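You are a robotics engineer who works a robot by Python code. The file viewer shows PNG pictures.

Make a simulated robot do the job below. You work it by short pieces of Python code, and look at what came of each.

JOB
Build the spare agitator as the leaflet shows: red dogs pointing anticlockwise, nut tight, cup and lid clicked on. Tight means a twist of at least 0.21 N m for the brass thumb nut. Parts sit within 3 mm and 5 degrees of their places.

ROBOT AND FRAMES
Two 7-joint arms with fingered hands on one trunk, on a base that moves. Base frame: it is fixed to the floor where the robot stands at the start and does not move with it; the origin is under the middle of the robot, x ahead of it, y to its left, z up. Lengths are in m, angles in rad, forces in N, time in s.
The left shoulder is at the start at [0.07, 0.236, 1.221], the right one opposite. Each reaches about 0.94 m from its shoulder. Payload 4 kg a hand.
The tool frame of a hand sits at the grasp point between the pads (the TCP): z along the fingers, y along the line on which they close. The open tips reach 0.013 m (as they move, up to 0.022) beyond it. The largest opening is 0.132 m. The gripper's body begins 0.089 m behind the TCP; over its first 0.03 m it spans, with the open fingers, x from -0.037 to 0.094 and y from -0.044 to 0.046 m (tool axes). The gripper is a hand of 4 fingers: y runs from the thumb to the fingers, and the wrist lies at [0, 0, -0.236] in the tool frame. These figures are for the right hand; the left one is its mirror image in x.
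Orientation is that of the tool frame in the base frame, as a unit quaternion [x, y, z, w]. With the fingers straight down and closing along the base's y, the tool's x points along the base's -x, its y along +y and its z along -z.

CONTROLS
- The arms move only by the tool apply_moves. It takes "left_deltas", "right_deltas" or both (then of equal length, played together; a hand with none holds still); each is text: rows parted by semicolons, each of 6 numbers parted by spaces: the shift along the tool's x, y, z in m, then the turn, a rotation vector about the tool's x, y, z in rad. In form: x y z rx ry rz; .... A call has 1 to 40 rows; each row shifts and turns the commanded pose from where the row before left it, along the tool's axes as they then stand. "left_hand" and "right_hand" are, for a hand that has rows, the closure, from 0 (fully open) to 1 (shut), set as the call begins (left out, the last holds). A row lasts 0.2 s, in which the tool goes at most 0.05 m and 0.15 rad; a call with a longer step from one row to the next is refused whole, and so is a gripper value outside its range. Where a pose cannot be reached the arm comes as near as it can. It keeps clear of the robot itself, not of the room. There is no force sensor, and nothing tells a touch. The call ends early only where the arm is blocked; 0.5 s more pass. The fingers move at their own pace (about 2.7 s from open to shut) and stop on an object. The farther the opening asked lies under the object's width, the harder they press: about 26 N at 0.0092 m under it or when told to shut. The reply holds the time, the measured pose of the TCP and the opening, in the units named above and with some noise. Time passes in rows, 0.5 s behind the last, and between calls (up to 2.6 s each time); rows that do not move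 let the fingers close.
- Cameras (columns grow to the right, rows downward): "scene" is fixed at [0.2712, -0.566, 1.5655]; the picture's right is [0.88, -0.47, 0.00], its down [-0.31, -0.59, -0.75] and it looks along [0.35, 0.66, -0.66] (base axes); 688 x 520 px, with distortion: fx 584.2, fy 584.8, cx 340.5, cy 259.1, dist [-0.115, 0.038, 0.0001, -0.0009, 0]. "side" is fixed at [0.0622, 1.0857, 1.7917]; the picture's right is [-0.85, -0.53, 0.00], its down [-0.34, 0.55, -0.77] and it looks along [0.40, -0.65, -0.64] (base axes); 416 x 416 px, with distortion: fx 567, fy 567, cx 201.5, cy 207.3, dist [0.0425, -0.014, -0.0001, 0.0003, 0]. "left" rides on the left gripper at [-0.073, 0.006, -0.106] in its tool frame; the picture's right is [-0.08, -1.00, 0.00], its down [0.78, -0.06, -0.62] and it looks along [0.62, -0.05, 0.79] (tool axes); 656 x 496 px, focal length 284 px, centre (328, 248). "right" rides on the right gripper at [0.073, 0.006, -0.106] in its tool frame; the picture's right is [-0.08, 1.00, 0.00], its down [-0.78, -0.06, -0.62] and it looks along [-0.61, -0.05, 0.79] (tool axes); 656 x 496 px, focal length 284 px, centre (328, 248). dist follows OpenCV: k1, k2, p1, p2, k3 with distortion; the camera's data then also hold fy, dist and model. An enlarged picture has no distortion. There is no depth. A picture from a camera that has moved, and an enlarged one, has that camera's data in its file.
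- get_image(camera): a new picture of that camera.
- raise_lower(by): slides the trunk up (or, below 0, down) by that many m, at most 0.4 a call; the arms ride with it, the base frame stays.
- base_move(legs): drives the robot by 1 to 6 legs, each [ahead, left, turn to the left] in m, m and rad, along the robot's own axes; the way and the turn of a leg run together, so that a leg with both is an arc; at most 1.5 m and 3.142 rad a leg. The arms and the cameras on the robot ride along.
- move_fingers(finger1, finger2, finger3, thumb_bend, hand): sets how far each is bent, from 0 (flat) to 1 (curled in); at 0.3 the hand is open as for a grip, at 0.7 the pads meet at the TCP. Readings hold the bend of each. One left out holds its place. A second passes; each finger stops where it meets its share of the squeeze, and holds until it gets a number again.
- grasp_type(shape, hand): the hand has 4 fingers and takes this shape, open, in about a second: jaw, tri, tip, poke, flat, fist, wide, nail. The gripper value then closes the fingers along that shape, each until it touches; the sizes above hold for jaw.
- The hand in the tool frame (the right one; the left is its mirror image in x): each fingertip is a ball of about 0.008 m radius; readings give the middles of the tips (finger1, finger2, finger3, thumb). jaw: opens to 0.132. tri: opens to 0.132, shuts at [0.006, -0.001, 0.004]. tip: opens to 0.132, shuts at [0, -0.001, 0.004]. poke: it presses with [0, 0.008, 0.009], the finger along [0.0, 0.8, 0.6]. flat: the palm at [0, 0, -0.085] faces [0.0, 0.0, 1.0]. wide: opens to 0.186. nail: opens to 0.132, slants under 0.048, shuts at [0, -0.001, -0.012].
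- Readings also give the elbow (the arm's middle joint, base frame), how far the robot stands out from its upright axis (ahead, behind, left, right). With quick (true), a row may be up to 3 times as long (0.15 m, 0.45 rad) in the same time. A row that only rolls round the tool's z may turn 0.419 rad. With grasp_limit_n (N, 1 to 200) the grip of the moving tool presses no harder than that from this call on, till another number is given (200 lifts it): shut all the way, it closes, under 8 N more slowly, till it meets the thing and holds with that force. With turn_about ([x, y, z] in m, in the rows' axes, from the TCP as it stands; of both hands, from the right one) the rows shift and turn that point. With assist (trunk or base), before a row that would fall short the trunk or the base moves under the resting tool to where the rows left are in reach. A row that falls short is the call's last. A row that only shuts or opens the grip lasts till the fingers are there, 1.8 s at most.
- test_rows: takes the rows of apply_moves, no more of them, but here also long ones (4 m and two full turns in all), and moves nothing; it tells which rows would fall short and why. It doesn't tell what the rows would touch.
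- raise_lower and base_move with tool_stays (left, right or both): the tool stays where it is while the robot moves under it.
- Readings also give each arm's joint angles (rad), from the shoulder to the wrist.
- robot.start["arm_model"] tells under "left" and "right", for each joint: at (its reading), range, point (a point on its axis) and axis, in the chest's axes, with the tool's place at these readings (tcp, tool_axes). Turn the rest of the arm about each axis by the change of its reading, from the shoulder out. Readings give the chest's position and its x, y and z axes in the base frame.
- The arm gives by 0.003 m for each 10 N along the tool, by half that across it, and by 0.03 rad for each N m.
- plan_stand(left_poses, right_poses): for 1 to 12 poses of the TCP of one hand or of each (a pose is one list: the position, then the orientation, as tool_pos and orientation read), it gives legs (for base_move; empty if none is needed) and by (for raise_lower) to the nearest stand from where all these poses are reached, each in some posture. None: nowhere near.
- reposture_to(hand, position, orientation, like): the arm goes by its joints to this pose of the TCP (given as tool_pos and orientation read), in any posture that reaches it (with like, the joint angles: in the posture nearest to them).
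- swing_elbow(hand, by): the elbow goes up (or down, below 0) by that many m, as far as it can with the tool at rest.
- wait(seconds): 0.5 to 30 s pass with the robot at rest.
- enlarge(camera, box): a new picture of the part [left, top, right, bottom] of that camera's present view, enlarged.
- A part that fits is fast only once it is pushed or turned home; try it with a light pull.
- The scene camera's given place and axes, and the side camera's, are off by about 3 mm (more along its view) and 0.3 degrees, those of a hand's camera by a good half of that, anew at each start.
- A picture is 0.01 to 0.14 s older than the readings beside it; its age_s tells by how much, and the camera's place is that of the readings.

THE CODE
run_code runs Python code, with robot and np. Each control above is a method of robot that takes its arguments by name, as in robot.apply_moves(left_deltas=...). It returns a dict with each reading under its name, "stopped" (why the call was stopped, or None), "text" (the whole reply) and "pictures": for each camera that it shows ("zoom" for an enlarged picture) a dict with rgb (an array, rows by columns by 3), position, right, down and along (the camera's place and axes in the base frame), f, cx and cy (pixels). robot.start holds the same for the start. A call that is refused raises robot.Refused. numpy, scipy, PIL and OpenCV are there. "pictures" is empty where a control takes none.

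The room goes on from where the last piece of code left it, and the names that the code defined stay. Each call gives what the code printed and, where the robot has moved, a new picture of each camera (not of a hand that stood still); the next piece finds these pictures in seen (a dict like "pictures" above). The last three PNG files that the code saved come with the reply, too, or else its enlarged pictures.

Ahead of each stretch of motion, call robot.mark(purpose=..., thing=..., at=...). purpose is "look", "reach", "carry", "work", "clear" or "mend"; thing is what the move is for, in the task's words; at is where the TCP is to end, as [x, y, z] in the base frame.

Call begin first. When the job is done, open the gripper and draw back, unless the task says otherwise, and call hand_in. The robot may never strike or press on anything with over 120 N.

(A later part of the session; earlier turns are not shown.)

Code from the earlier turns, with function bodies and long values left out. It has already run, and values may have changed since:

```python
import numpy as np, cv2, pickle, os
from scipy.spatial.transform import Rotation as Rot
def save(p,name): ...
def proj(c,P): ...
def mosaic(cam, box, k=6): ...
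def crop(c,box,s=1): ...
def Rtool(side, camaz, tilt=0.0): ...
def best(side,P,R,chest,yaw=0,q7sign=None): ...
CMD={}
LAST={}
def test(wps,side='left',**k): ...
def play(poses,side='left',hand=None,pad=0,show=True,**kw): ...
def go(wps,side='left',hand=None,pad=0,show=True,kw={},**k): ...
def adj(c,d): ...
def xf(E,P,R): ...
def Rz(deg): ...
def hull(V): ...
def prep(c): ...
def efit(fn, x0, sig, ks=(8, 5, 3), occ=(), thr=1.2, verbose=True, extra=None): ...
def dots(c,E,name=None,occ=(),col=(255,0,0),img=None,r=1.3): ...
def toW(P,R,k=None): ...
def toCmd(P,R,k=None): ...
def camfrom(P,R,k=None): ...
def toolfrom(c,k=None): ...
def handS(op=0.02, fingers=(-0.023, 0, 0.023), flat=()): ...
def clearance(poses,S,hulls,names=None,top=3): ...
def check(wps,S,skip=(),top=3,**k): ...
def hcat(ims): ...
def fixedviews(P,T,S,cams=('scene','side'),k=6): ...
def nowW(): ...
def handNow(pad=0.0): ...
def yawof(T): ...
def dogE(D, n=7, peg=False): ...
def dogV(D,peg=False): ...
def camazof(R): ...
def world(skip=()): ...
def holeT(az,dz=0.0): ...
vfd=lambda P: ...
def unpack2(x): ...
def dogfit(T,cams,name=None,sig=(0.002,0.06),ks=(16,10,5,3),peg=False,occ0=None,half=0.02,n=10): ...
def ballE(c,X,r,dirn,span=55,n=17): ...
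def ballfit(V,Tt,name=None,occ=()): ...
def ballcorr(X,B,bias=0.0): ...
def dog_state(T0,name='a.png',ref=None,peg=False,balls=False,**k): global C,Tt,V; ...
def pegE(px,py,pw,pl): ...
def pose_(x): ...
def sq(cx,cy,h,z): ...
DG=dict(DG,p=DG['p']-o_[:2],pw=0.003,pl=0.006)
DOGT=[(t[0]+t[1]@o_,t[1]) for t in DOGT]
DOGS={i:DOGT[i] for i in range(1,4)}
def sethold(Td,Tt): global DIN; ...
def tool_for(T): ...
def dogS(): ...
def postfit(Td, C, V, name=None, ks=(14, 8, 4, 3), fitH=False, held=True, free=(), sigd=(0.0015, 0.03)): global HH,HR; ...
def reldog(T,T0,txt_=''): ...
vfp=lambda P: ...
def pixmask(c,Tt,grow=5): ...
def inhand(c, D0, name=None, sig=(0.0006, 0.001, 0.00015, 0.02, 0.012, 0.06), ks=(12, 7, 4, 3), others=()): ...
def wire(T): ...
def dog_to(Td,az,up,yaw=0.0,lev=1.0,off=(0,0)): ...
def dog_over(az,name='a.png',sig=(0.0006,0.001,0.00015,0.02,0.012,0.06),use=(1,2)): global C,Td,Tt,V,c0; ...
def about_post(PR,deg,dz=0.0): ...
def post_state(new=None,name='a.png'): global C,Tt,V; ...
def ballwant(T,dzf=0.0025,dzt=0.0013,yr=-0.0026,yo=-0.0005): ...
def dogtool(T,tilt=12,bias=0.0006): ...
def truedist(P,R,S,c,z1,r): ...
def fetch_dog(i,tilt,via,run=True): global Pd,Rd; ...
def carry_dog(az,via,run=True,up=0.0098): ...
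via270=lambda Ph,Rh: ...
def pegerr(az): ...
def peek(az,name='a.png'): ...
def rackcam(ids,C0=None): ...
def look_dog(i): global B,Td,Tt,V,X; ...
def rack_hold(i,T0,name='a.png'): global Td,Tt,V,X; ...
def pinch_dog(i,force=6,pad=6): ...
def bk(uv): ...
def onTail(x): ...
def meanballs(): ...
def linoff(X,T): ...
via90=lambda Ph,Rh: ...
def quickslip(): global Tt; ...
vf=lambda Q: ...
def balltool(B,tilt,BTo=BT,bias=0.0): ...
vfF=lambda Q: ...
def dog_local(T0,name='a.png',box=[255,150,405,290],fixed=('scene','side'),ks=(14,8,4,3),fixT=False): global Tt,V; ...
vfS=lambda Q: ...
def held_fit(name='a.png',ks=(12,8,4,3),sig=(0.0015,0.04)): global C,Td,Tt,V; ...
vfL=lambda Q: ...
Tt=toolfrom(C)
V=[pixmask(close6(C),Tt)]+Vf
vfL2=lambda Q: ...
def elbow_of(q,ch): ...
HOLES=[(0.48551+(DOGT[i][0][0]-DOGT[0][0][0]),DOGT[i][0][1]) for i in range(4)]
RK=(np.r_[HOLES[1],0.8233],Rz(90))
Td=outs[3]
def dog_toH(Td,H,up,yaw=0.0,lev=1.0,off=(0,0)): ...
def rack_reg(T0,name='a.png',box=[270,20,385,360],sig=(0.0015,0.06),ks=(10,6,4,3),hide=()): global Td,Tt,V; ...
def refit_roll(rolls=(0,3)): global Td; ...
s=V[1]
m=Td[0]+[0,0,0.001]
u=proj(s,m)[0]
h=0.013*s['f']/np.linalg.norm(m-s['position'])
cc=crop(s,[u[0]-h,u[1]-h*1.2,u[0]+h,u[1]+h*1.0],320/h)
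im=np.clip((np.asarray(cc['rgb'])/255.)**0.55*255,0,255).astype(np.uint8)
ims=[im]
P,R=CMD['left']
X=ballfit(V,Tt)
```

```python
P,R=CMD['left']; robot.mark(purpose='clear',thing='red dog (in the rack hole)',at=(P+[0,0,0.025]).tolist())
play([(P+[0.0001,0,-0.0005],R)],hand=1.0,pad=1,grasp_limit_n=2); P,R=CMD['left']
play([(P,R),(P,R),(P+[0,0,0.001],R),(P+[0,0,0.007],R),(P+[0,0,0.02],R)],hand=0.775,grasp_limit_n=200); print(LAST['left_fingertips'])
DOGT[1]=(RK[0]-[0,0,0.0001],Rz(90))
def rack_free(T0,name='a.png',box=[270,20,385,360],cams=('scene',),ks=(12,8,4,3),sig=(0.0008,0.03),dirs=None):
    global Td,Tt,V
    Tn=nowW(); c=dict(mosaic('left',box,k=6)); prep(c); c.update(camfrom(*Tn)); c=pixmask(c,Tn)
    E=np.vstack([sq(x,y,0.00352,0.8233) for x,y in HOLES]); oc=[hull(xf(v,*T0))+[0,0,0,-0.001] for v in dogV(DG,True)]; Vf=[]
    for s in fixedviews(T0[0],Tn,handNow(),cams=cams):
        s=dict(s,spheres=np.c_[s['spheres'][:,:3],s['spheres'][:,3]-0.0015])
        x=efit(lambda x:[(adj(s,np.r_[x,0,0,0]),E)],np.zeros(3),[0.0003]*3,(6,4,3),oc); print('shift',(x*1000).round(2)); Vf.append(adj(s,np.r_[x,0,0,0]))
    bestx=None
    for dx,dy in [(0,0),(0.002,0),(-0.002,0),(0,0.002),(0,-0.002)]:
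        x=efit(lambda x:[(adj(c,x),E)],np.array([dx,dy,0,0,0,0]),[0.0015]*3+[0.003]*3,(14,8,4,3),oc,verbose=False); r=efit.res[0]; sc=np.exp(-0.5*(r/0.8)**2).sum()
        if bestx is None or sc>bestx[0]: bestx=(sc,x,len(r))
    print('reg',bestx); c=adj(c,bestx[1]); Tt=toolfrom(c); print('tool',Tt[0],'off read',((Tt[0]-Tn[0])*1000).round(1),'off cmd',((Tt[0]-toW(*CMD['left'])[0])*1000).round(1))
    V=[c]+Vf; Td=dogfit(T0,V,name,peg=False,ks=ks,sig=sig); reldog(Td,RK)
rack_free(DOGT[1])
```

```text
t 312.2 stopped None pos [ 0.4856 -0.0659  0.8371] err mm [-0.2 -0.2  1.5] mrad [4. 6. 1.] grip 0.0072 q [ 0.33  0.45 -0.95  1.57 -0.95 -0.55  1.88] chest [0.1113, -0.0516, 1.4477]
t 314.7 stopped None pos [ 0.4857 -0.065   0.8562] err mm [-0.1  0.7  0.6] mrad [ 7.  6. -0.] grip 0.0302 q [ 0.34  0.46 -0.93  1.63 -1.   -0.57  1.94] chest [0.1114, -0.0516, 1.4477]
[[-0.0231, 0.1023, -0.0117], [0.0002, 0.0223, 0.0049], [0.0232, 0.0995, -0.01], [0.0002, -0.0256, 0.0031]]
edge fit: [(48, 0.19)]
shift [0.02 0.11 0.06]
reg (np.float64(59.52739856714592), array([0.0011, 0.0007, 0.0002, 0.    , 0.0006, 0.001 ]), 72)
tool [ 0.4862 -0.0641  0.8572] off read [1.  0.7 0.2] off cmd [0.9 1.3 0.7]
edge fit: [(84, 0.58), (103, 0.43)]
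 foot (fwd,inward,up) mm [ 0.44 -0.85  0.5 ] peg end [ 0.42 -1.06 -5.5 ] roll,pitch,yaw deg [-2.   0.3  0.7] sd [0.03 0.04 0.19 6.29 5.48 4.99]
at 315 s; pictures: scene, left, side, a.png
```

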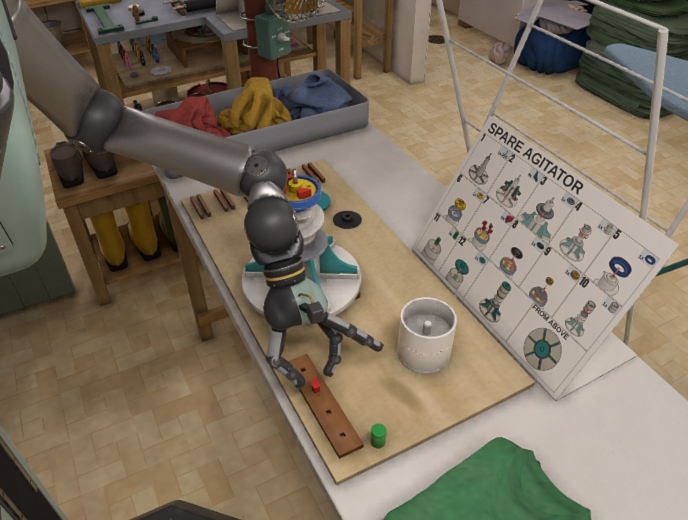

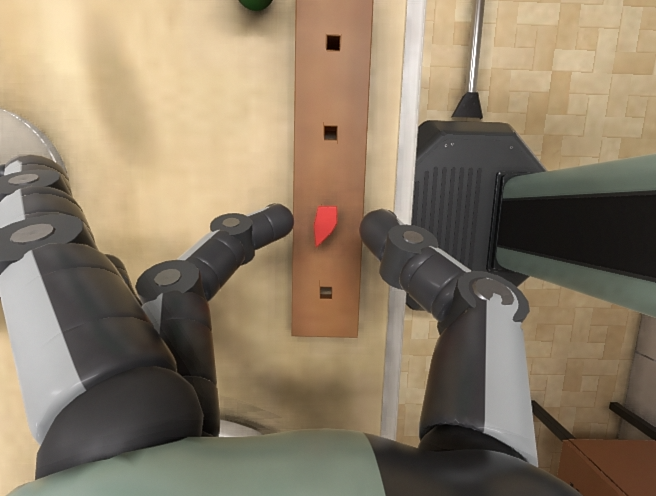

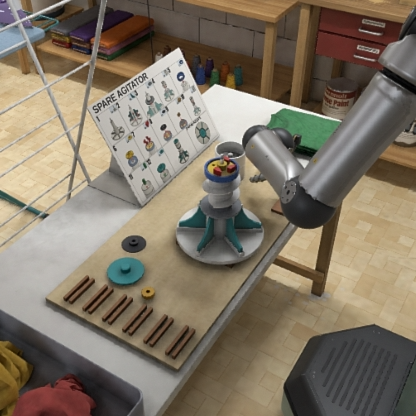

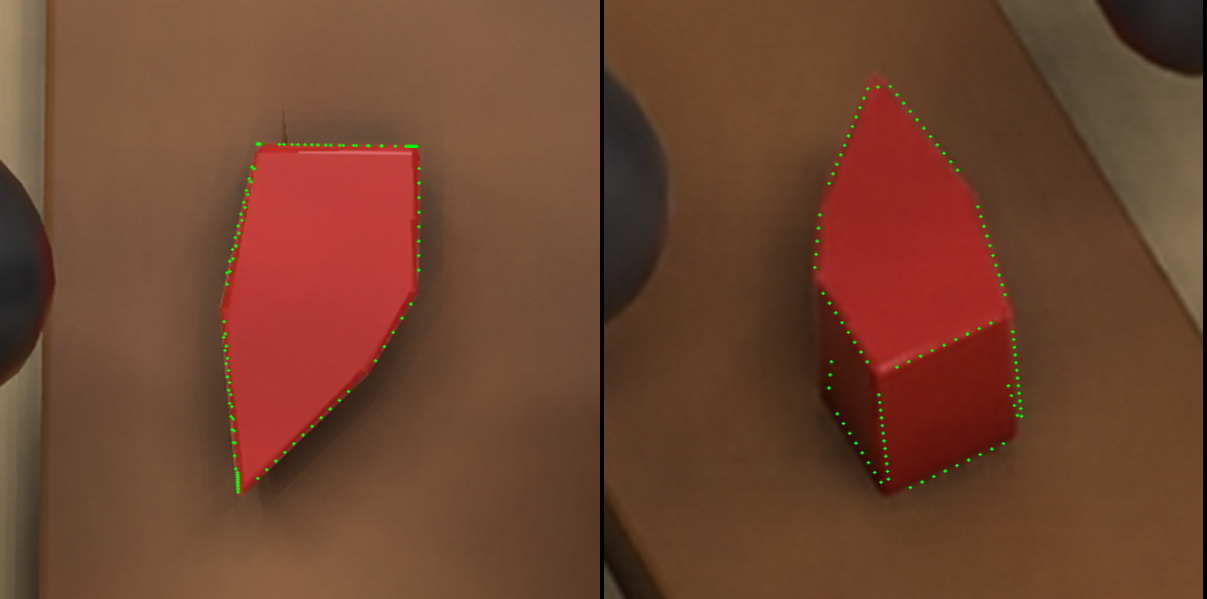

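```python
DOGT[1]=(RK[0]+[0.0003,0.0004,-0.0001],Rz(90.7)); DOGS[1]=DOGT[1]
ch=np.array(LAST['chest position'])
for tilt in (4,8,12,16):
    Pd,Rd=dogtool(DOGT[1],tilt); Pe,Re=dogtool(holeT(0),tilt)
    print(tilt,Pd,round(camazof(Rd),1),best('left',Pd,Rd,ch),best('left',Pe+[0,0,0.06],Re,ch),best('left',Pe,Re,ch)[1])
    print('   ',clearance([(Pe+[0,0,0.002],Re)],handS(0.026,fingers=(0,),flat=(-0.023,0.023)),*world(),4))
```

```text
4 [ 0.491  -0.0635  0.838 ] -6.3 (array([ 1.1709,  0.0547, -2.0457,  1.3912, -1.036 , -0.2419, -1.9   ]), np.float64(0.430035725493094)) (array([ 1.8986,  0.6492, -2.1428,  1.8568, -1.1829,  0.2083, -2.15  ]), np.float64(0.2831920291062995)) 0.3062908688294801
    [(0.1, 'set28', 'row', 0, [0.0, -0.022, 0.004, 0.01]), (0.3, 'dog280', 'row', 0, [0.0, -0.027, -0.007, 0.01]), (3.1, 'set29', 'row', 0, [0.0, -0.022, 0.004, 0.01]), (8.7, 'set30', 'row', 0, [0.0, -0.022, 0.004, 0.01])]
8 [ 0.4913 -0.0635  0.838 ] -6.4 (array([ 1.2089,  0.0133, -2.1043,  1.3322, -1.0136, -0.0998, -1.9   ]), np.float64(0.4147769370831483)) (array([ 1.9679,  0.5596, -2.275 ,  1.7991, -1.1042,  0.3406, -2.15  ]), np.float64(0.2906211473599192)) 0.3523157537776638
    [(0.1, 'set28', 'row', 0, [0.0, -0.022, 0.004, 0.01]), (0.7, 'dog280', 'row', 0, [0.0, -0.027, -0.007, 0.01]), (3.1, 'set29', 'row', 0, [0.0, -0.022, 0.004, 0.01]), (8.7, 'set30', 'row', 0, [0.0, -0.022, 0.004, 0.01])]
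12 [ 0.4915 -0.0635  0.838 ] -6.5 (array([ 1.2002, -0.0094, -2.0948,  1.25  , -1.0455, -0.0034, -1.95  ]), np.float64(0.3920429952372229)) (array([ 1.9375,  0.5221, -2.2595,  1.7186, -1.1578,  0.4165, -2.2   ]), np.float64(0.3061067731442071)) 0.29108772623201573
    [(0.1, 'set28', 'row', 0, [0.0, -0.022, 0.004, 0.01]), (1.0, 'dog280', 'row', 0, [0.0, -0.027, -0.007, 0.01]), (3.1, 'set29', 'row', 0, [0.0, -0.022, 0.004, 0.01]), (8.6, 'set30', 'row', 0, [0.0, -0.022, 0.004, 0.01])]
16 [ 0.4918 -0.0636  0.8379] -6.6 (array([ 1.1942, -0.043 , -2.1016,  1.157 , -1.0733,  0.1023, -2.    ]), np.float64(0.3584740444832462)) (array([ 1.9199,  0.472 , -2.2727,  1.6365, -1.1936,  0.5014, -2.25  ]), np.float64(0.2724451159361072)) 0.2566405545513293
    [(0.1, 'set28', 'row', 0, [0.0, -0.022, 0.004, 0.01]), (1.4, 'dog280', 'row', 0, [0.0, -0.027, -0.007, 0.01]), (3.1, 'set29', 'row', 0, [0.0, -0.022, 0.004, 0.01]), (8.6, 'set30', 'row', 0, [0.0, -0.022, 0.004, 0.01])]
at 315 s; pictures: none, as the robot has not moved
```

```python
Pd,Rd=dogtool(DOGT[1],8); Pq=Pd+[0,0,0.0016]
wd=[toCmd(np.array([0.486,-0.065,0.872]),Rtool('left',225,-15))+(0.03,),toCmd(np.array([0.488,-0.064,0.876]),Rtool('left',150,0))+(0.03,),toCmd(np.array([0.49,-0.0635,0.875]),Rtool('left',70,3))+(0.03,),toCmd(Pq+[0,0,0.026],Rd)+(0.012,),toCmd(Pq,Rd)]
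vfd2=lambda P: 0.04 if P[2]>0.862 else 0.011
ps=check(wd,handS(0.03,fingers=(0,),flat=(-0.023,0.023)),top=5,vf=vfd2,w=0.147); r=test(wd,vf=vfd2,w=0.135)
print(len(ps))
```

```text
clear
   (-1.3, 'dog1', 'row', 99, [0.0, 0.022, 0.005, 0.008])
   (2.8, 'rack', 'row', 99, [0.0, -0.024, 0.004, 0.01])
   (6.2, 'dog190', 'row', 2, [0.0, 0.0, -0.236, 0.045])
   (12.9, 'table', 'row', 99, [0.0, -0.024, 0.004, 0.01])
   (15.4, 'disc', 'row', 98, [-0.023, 0.103, -0.015, 0.008])
40 rows; every row is in reach
left fingertips at the last pose, as now bent (base frame): [[0.527, 0.035, 0.848], [0.494, -0.041, 0.834], [0.482, 0.038, 0.852], [0.489, -0.089, 0.836]]
37
at 315 s; pictures: scene, side
```

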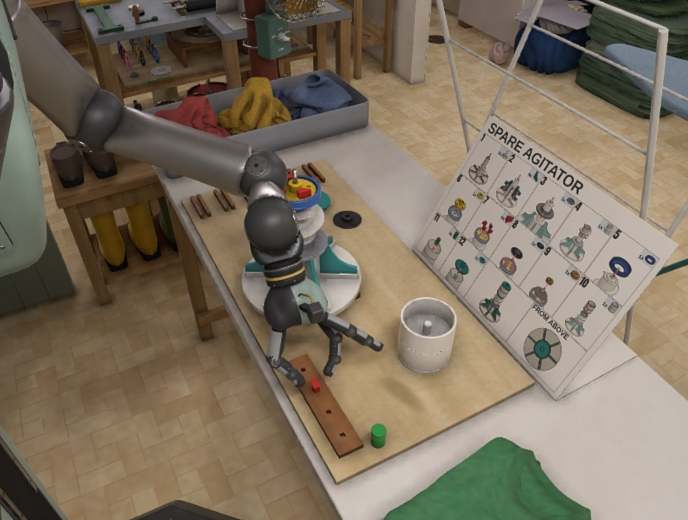

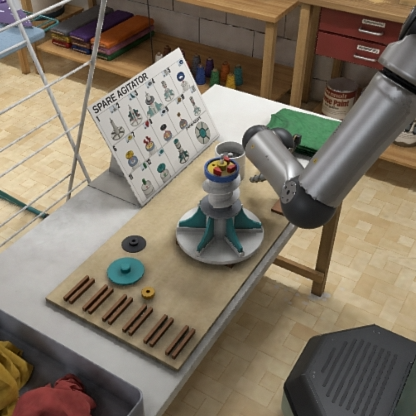

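```python
wd[-1]=toCmd(Pq+[0,0,0.006],Rd)
robot.mark(purpose='reach',thing='red dog',at=Pd.tolist())
go(wd,vf=vfd2,w=0.14); print(LAST['left_fingertips'])
DOGS.pop(1,None); rack_free(DOGT[1],box=[130,120,520,290],cams=('scene',))
```

```text
t 322.6 stopped None pos [ 0.4927 -0.064   0.8456] err mm [ 0.9 -0.2  0.9] mrad [ 9.  1. -2.] grip 0.0302 q [ 1.27 -0.02 -2.18  1.38 -0.96 -0.05 -1.83] chest [0.1121, -0.053, 1.447]
[[-0.0231, 0.1023, -0.0117], [0.0002, 0.0223, 0.0049], [0.023, 0.1024, -0.0117], [0.0002, -0.0256, 0.0031]]
edge fit: [(48, 0.2)]
shift [0.01 0.12 0.06]
reg (np.float64(47.90611871870024), array([-0.0004,  0.002 , -0.0003,  0.0013, -0.0003,  0.0019]), 54)
tool [ 0.4915 -0.0617  0.846 ] off read [-0.4  2.  -0.3] off cmd [0.3 1.8 0.4]
edge fit: [(119, 0.36), (67, 0.33)]
 foot (fwd,inward,up) mm [ 0.37 -0.38  0.34] peg end [ 0.3  -0.32 -5.66] roll,pitch,yaw deg [0.6 0.7 1.7] sd [0.07 0.03 0.09 6.15 4.83 5.55]
at 323 s; pictures: scene, left, side, a.png
```

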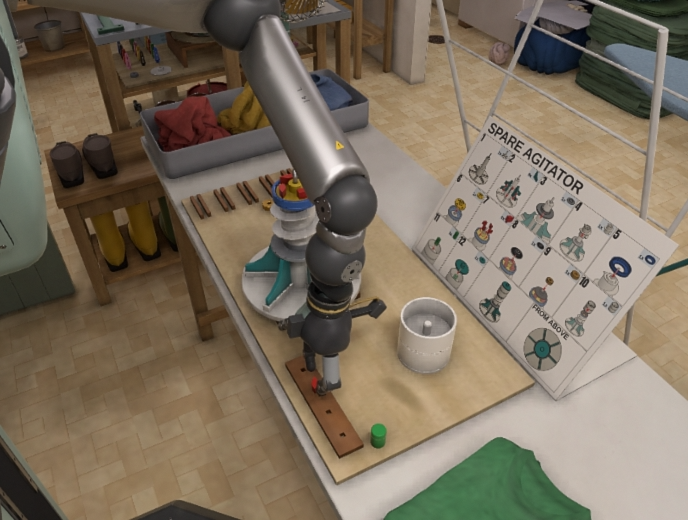

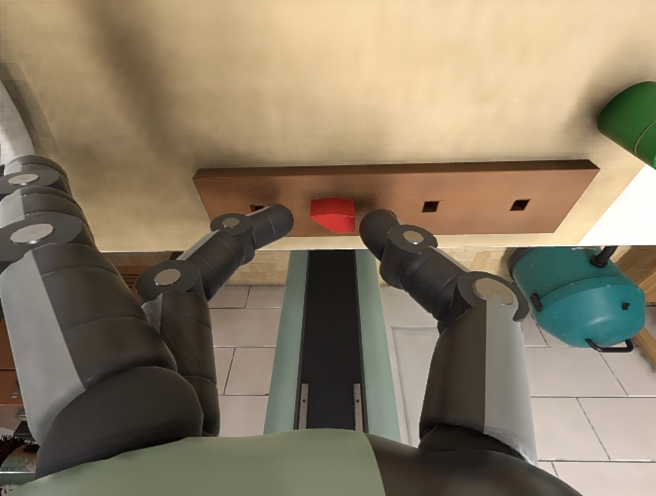

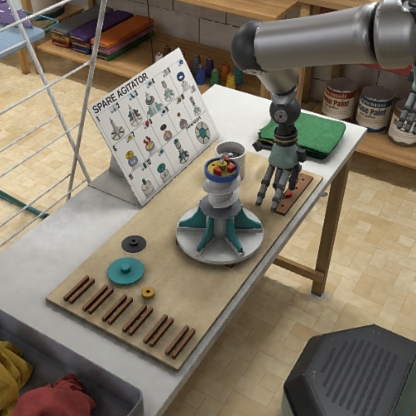

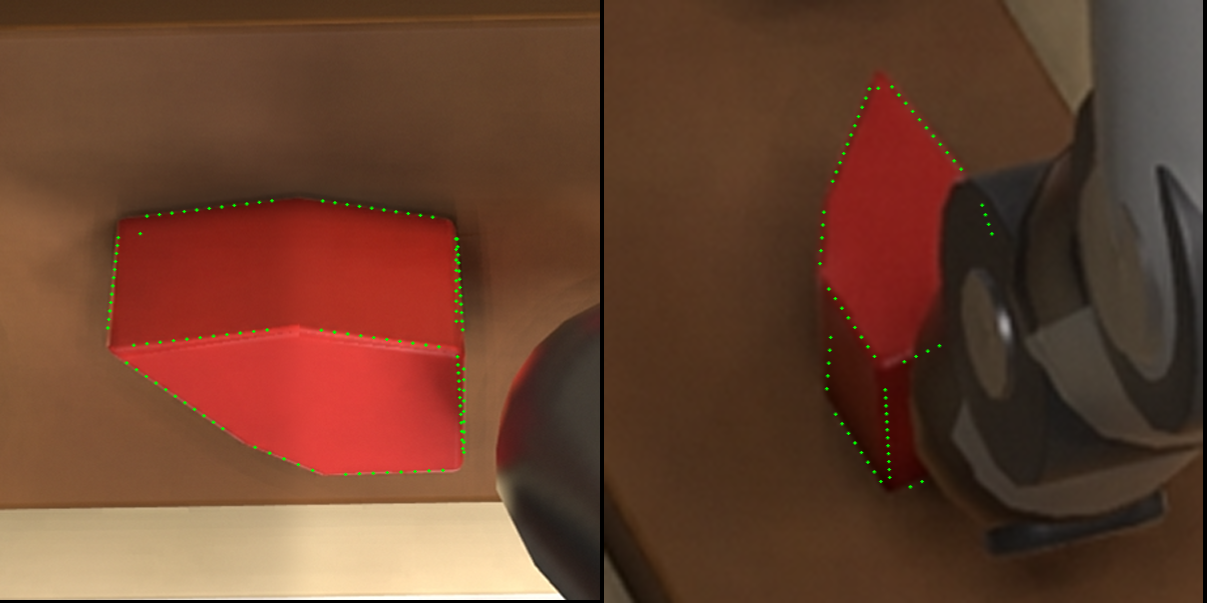

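```python
rack_free(DOGT[1],box=[130,120,520,290],cams=('scene','side')); X=ballfit(V,Tt,'b.png')
Tq=(Td[0]*[1,1,0]+[0,0,0.8235],Rz(yawof(Td))); B=ballwant(Tq); print('want',B); ballcorr(X,B,0.0006); ballcorr(meanballs(),B,0.0006)
linoff(X,Tq); linoff(meanballs(),Tq); linoff(B,Tq)
```

```text
edge fit: [(48, 0.19)]
shift [0.01 0.11 0.05]
edge fit: [(64, 0.08)]
shift [ 0.09 -0.04  0.09]
reg (np.float64(47.81587439042629), array([-0.0004,  0.002 , -0.0003,  0.0013, -0.0003,  0.0019]), 54)
tool [ 0.4915 -0.0617  0.846 ] off read [-0.4  2.  -0.3] off cmd [0.3 1.8 0.4]
edge fit: [(117, 0.31), (66, 0.22), (87, 0.17)]
 foot (fwd,inward,up) mm [ 0.43 -0.38  0.32] peg end [ 0.38 -0.33 -5.68] roll,pitch,yaw deg [0.5 0.4 1.4] sd [0.05 0.03 0.07 5.61 4.68 5.05]
edge fit: [(34, 0.98), (32, 0.51), (34, 0.45)]
balls [[ 0.4939 -0.0383  0.8425]
 [ 0.4886 -0.0861  0.8439]] r [0.0082 0.0098] tool frame [[ -0.2  23.5   3.6]
 [ -0.1 -24.6   2. ]]
want [[ 0.4925 -0.0448  0.834 ]
 [ 0.4888 -0.0845  0.8352]]
ball corr mm [-0.56 -1.88 -8.63] deg [-0.04  0.03  0.81]
ball corr mm [-0.41 -1.9  -8.18] deg [-0.25  0.05  0.76]
at contact: finger off tip -1.69 mm, thumb y -2.90, below top -6.2 -7.2
at contact: finger off tip -1.53 mm, thumb y -2.77, below top -5.8 -6.7
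at contact: finger off tip -1.09 mm, thumb y -2.82, below top 2.5 1.5
at 323 s; pictures: a.png, b.png
```

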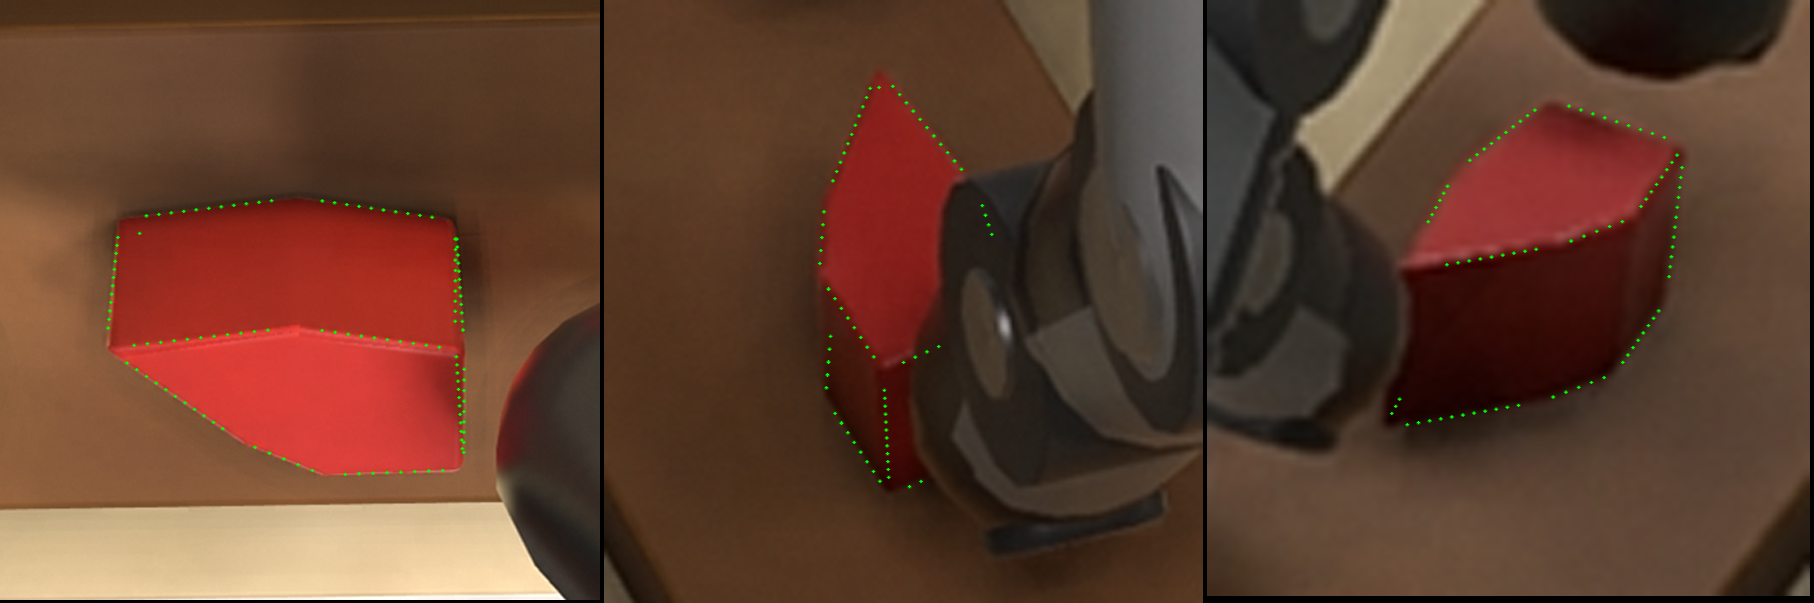

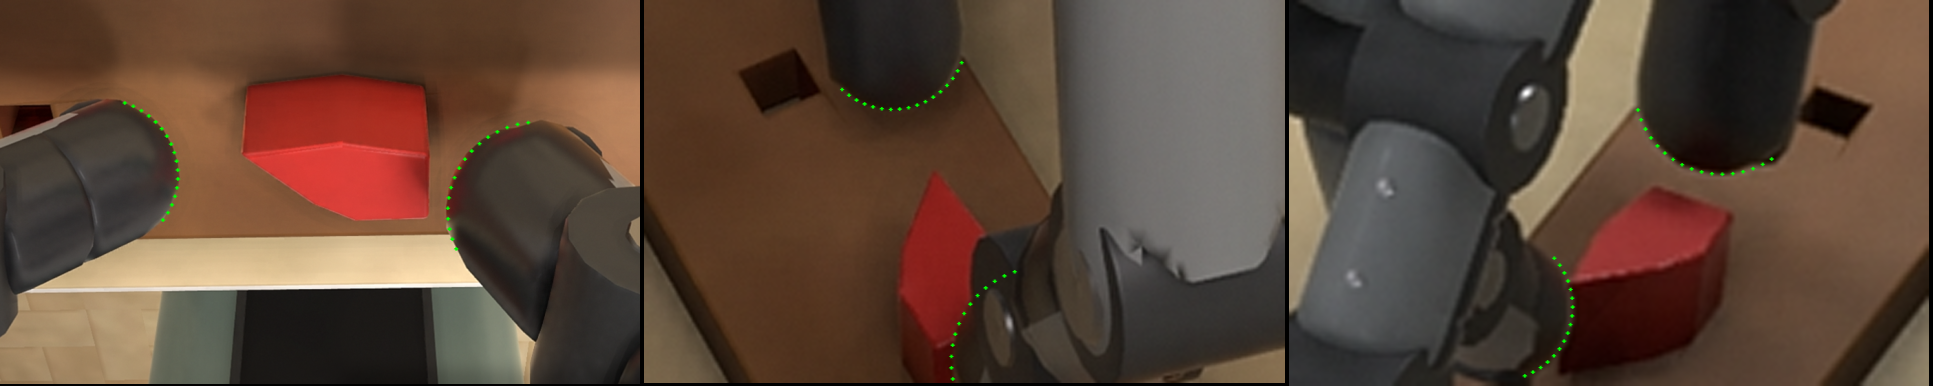

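```python
Pn,Rn=ballcorr(meanballs(),B+[0.0002,0.0003,0.0009],0.0006)
go([(Pn,Rn)],v=0.004)
rack_free(Td,box=[130,120,520,290],cams=('scene','side')); X=ballfit(V,Tt,'b.png')
Tq=(Td[0]*[1,1,0]+[0,0,0.8235],Rz(yawof(Td))); B=ballwant(Tq); print('want',B); ballcorr(X,B,0.0006); ballcorr(meanballs(),B,0.0006)
linoff(X,Tq); linoff(meanballs(),Tq)
```

```text
ball corr mm [-0.21 -1.6  -7.28] deg [-0.25  0.05  0.76]
t 323.6 stopped None pos [ 0.4928 -0.0649  0.8376] err mm [1.1 0.5 0.2] mrad [3. 3. 2.] grip 0.0302 q [ 1.25 -0.02 -2.18  1.35 -0.95 -0.05 -1.83] chest [0.112, -0.0531, 1.4469]
edge fit: [(48, 0.21)]
shift [0.06 0.11 0.07]
edge fit: [(62, 0.09)]
shift [ 0.09 -0.04  0.09]
reg (np.float64(42.28789864132273), array([-0.0003,  0.001 , -0.0005,  0.001 , -0.0004,  0.0017]), 48)
tool [ 0.4917 -0.0638  0.838 ] off read [-0.3  0.9 -0.5] off cmd [ 0.6  1.3 -0.4]
edge fit: [(120, 0.33), (81, 0.31), (87, 0.11)]
 foot (fwd,inward,up) mm [ 0.42 -0.39  0.27] peg end [ 0.37 -0.32 -5.73] roll,pitch,yaw deg [0.6 0.5 1.4] sd [0.05 0.03 0.06 5.13 4.66 4.75]
edge fit: [(18, 0.54), (27, 0.5), (34, 1.08)]
balls [[ 0.4941 -0.0412  0.833 ]
 [ 0.4897 -0.0884  0.8366]] r [0.0084 0.0099] tool frame [[ -0.9  22.7   4.8]
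 [ -0.6 -24.7   1.4]]
want [[ 0.4926 -0.0448  0.834 ]
 [ 0.4888 -0.0845  0.8352]]
ball corr mm [-1.2   0.71 -0.22] deg [ 2.58 -0.25 -0.24]
ball corr mm [-0.78  0.67  0.06] deg [ 1.34 -0.14 -0.23]
at contact: finger off tip -2.28 mm, thumb y -4.16, below top 3.2 0.4
at contact: finger off tip -1.86 mm, thumb y -3.73, below top 3.0 1.1
at 324 s; pictures: scene, left, side, a.png, b.png
```

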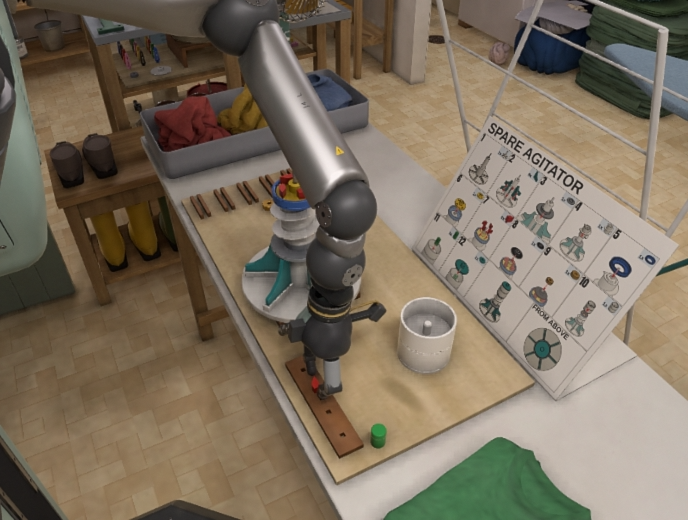

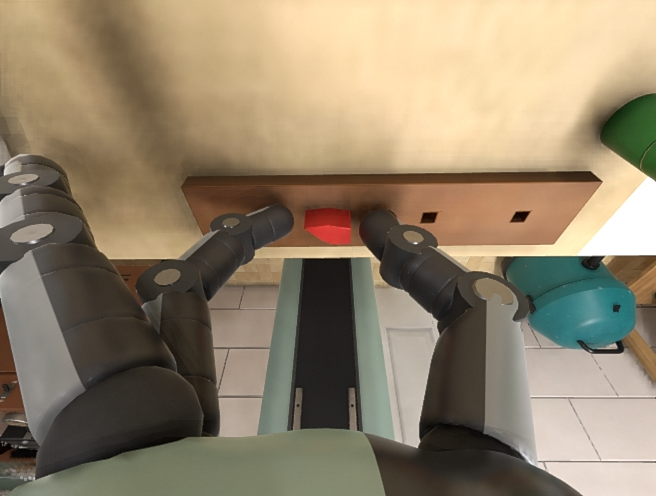

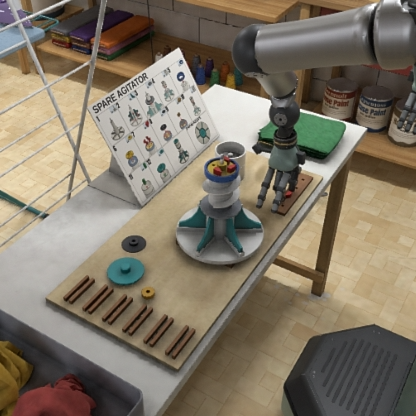

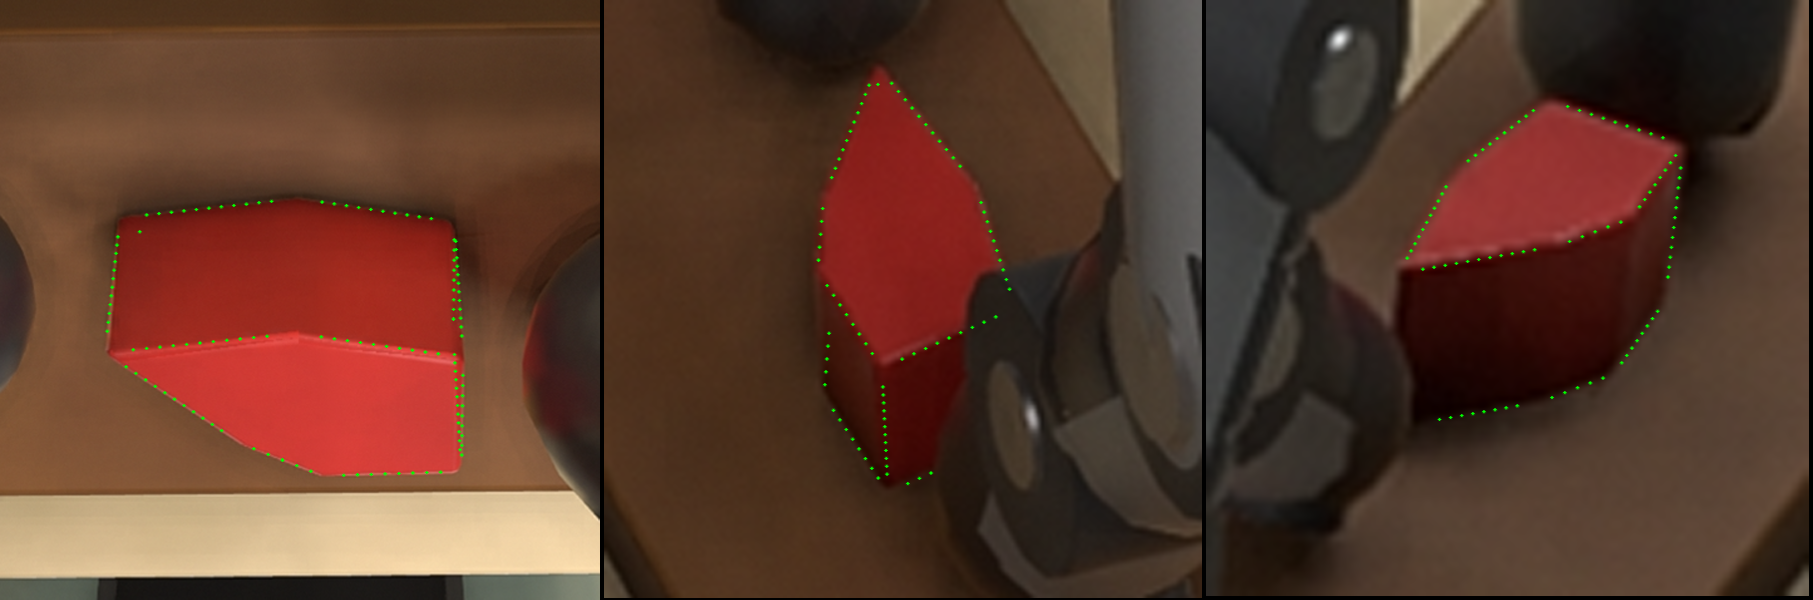

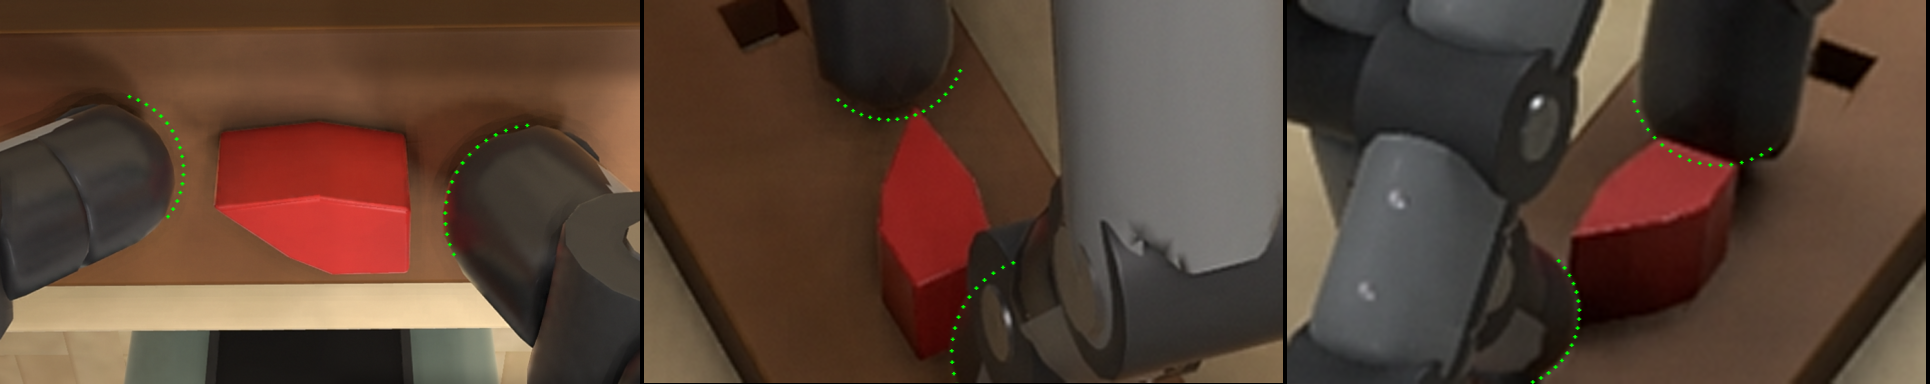

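```python
def ballfit2(V,X0,Tt,name=None,ks=(4,3,3),occ=()):
    V=[dict(c,spheres=None,mask=None) for c in V]
    dirs=[Tt[1]@np.array([0,-0.8,0.6]),Tt[1]@np.array([0,0.7,0.7])]
    def fn(x): return [(c,np.vstack([ballE(c,X0[j]+x[4*j:4*j+3],(0.0082,0.0098)[j]+x[4*j+3],dirs[j]) for j in range(2)])) for c in V]
    x=efit(fn,np.zeros(8),[0.0005,0.0005,0.0005,0.0001]*2,ks,occ)
    X=X0+x.reshape(2,4)[:,:3]; print('balls',X,'tool frame',((X-Tt[0])@Tt[1]*1000).round(1))
    if name:
        ims=[]
        for c,E in fn(x):
            u=proj(c,X.mean(0))[0]; h=0.036*c['f']/np.linalg.norm(X[0]-c['position']); ims.append(dots(crop(c,[u[0]-h,u[1]-h*0.6,u[0]+h,u[1]+h*0.6],320/h),E,None,col=(0,255,0)))
        save(hcat(ims),name)
    return X
BT3=np.array([[-0.0002,0.0235,0.0036],[-0.0001,-0.0246,0.002]]); X0=xf(BT3,*Tt); linoff(X0,Tq); ballcorr(X0,B,0.0006)
X=ballfit2(V,X0,Tt,'b.png'); linoff(X,Tq); ballcorr(X,B,0.0006)
```

```text
at contact: finger off tip -1.74 mm, thumb y -3.57, below top 2.1 0.7
ball corr mm [-0.68  0.24 -0.59] deg [ 0.44 -0.05 -0.15]
edge fit: [(33, 0.46), (28, 0.8), (34, 1.1)]
balls [[ 0.4938 -0.0404  0.8343]
 [ 0.4896 -0.0883  0.8364]] tool frame [[ -0.3  23.5   3.6]
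 [ -0.5 -24.6   1.6]]
at contact: finger off tip -1.92 mm, thumb y -3.95, below top 2.0 0.4
ball corr mm [-0.95  0.24 -0.77] deg [ 0.83 -0.09 -0.48]
at 324 s; pictures: b.png
```

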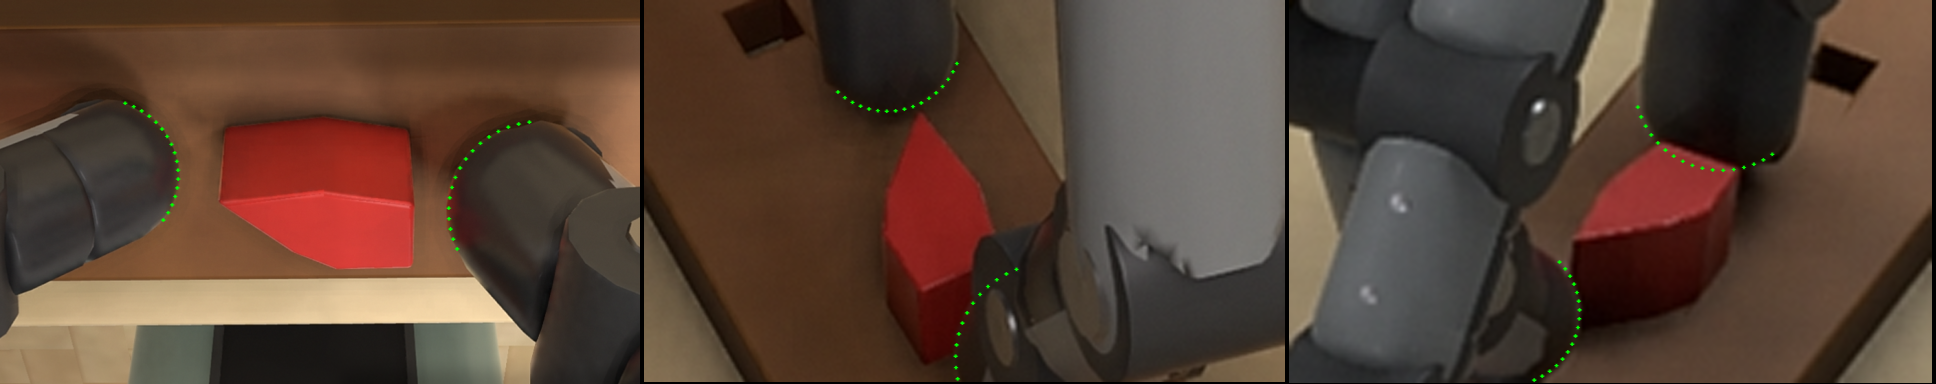

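```python
P,R=CMD['left']; play([(P+[-0.00025,0.0,-0.0005],R)])
def look_pinch():
    global X,Tq,B
    rack_free(Td,box=[130,120,520,290],cams=('scene','side'))
    Tq=(Td[0]*[1,1,0]+[0,0,0.8235],Rz(yawof(Td))); B=ballwant(Tq); X0=xf(BT3,*Tt); linoff(X0,Tq); ballcorr(X0,B,0.0006)
    X=ballfit2(V,X0,Tt,'b.png'); linoff(X,Tq); ballcorr(X,B,0.0006)
look_pinch()
```

```text
t 323.8 stopped None pos [ 0.4928 -0.0648  0.8375] err mm [1.4 0.6 0.6] mrad [5. 3. 1.] grip 0.0302 q [ 1.25 -0.02 -2.18  1.35 -0.95 -0.05 -1.83] chest [0.1122, -0.0534, 1.4469]
edge fit: [(48, 0.23)]
shift [0.06 0.11 0.07]
edge fit: [(62, 0.09)]
shift [ 0.09 -0.04  0.09]
reg (np.float64(41.96557832154063), array([-0.0003,  0.0009, -0.0004,  0.0006, -0.0004,  0.0014]), 48)
tool [ 0.4917 -0.0638  0.8379] off read [-0.3  0.8 -0.4] off cmd [0.8 1.3 0. ]
edge fit: [(120, 0.29), (81, 0.29), (87, 0.1)]
 foot (fwd,inward,up) mm [ 0.42 -0.38  0.28] peg end [ 0.38 -0.33 -5.72] roll,pitch,yaw deg [0.6 0.4 1.4] sd [0.05 0.03 0.06 5.14 4.68 4.76]
at contact: finger off tip -1.73 mm, thumb y -3.53, below top 2.2 0.9
ball corr mm [-0.65  0.25 -0.49] deg [ 0.38 -0.04 -0.1 ]
edge fit: [(34, 0.52), (28, 0.83), (33, 1.28)]
balls [[ 0.4938 -0.0404  0.8342]
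 [ 0.4895 -0.0882  0.8363]] tool frame [[ -0.4  23.5   3.5]
 [ -0.4 -24.5   1.6]]
at contact: finger off tip -1.93 mm, thumb y -3.90, below top 2.1 0.5
ball corr mm [-0.94  0.24 -0.69] deg [ 0.75 -0.08 -0.37]
at 324 s; pictures: scene, side, a.png, b.png
```

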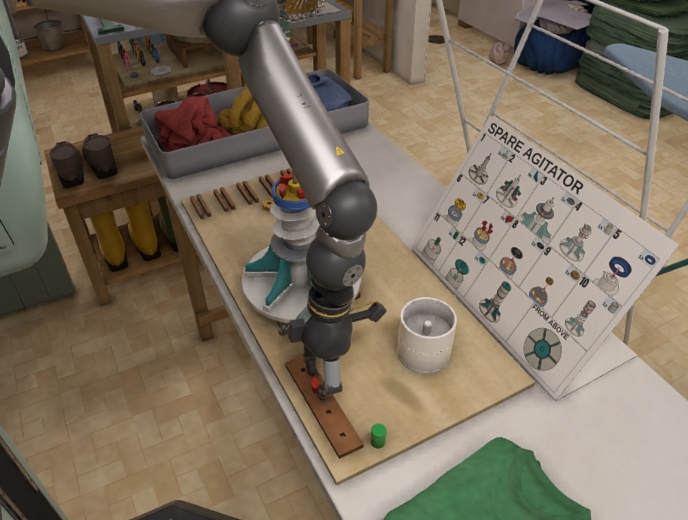

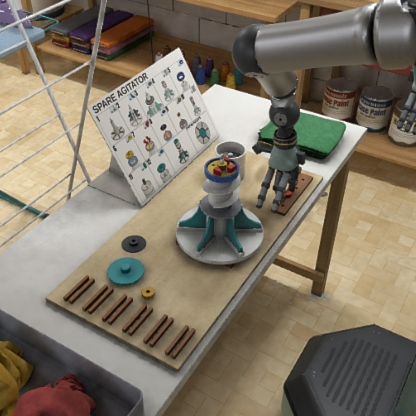

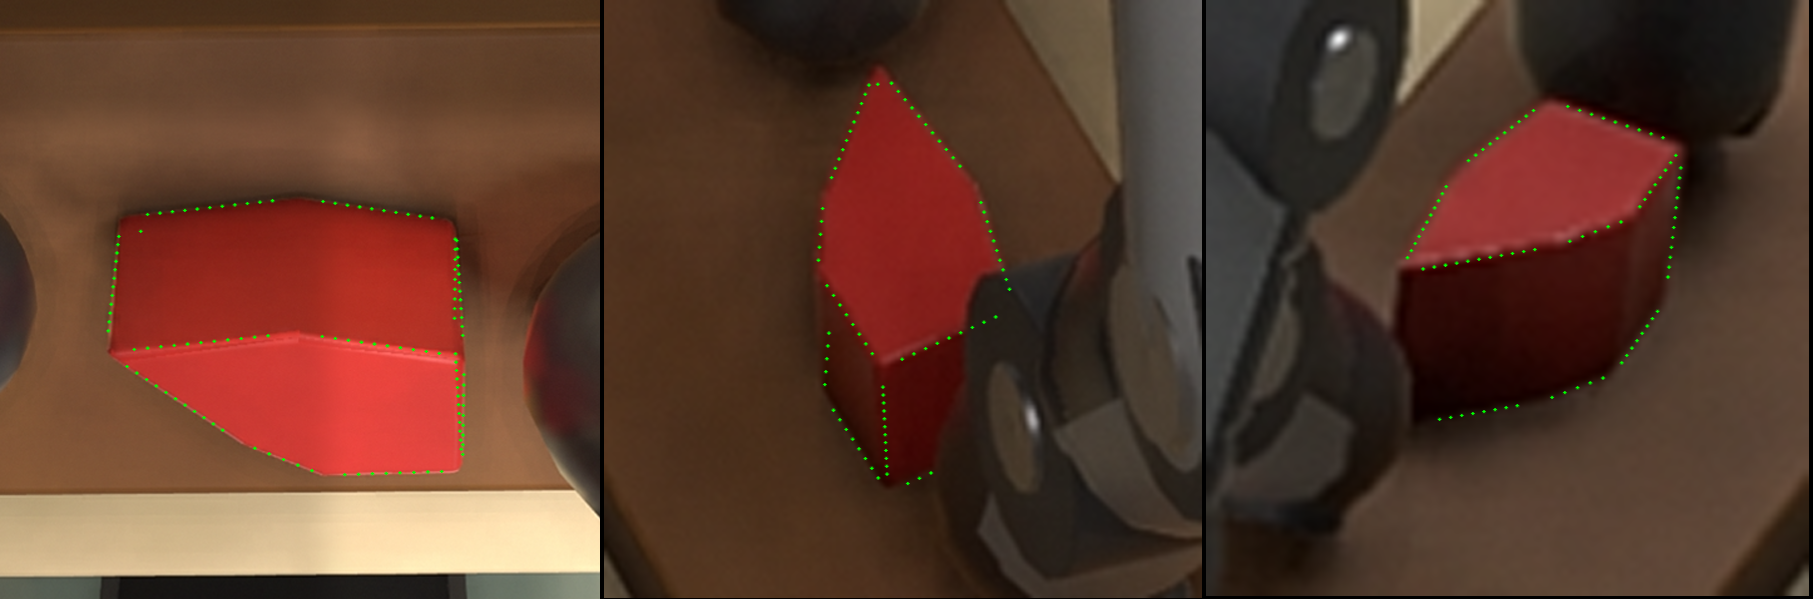

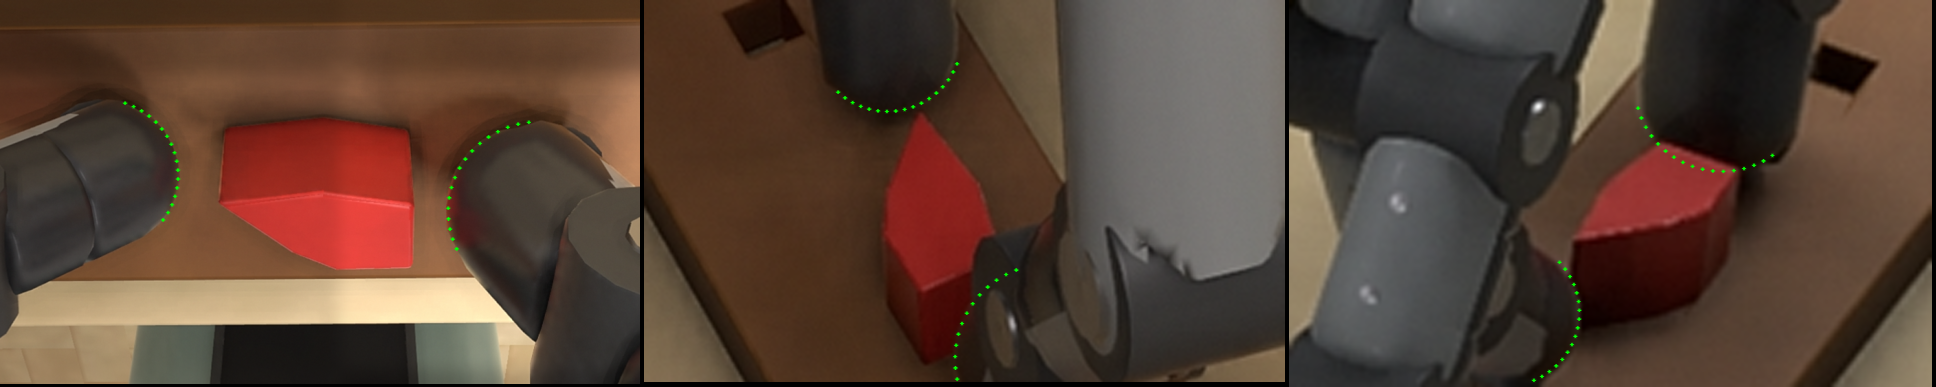

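```python
P,R=CMD['left']; play([(P+[-0.0001,0.0,0],R)],pad=3); look_pinch()
```

```text
t 324.7 stopped None pos [ 0.493  -0.0648  0.8377] err mm [1.7 0.6 0.8] mrad [5. 3. 1.] grip 0.0302 q [ 1.25 -0.02 -2.18  1.35 -0.95 -0.05 -1.83] chest [0.1121, -0.0532, 1.4469]
edge fit: [(48, 0.22)]
shift [0.07 0.11 0.07]
edge fit: [(62, 0.09)]
shift [ 0.09 -0.04  0.09]
reg (np.float64(42.31645382738027), array([-0.0002,  0.001 , -0.0004,  0.0006, -0.0004,  0.0014]), 48)
tool [ 0.4919 -0.0637  0.8381] off read [-0.2  0.9 -0.4] off cmd [1.2 1.4 0.2]
edge fit: [(118, 0.33), (81, 0.26), (87, 0.13)]
 foot (fwd,inward,up) mm [ 0.42 -0.4   0.3 ] peg end [ 0.36 -0.34 -5.7 ] roll,pitch,yaw deg [0.6 0.5 1.5] sd [0.05 0.03 0.06 5.36 4.74 4.99]
at contact: finger off tip -2.01 mm, thumb y -3.74, below top 2.0 0.7
ball corr mm [-0.91  0.17 -0.67] deg [ 0.38 -0.04 -0.01]
edge fit: [(33, 0.53), (27, 0.83), (34, 1.11)]
balls [[ 0.494  -0.0403  0.8344]
 [ 0.4897 -0.0881  0.8365]] tool frame [[ -0.3  23.5   3.6]
 [ -0.4 -24.5   1.6]]
at contact: finger off tip -2.17 mm, thumb y -4.08, below top 1.9 0.3
ball corr mm [-1.15  0.16 -0.86] deg [ 0.8  -0.08 -0.28]
at 325 s; pictures: scene, side, a.png, b.png
```

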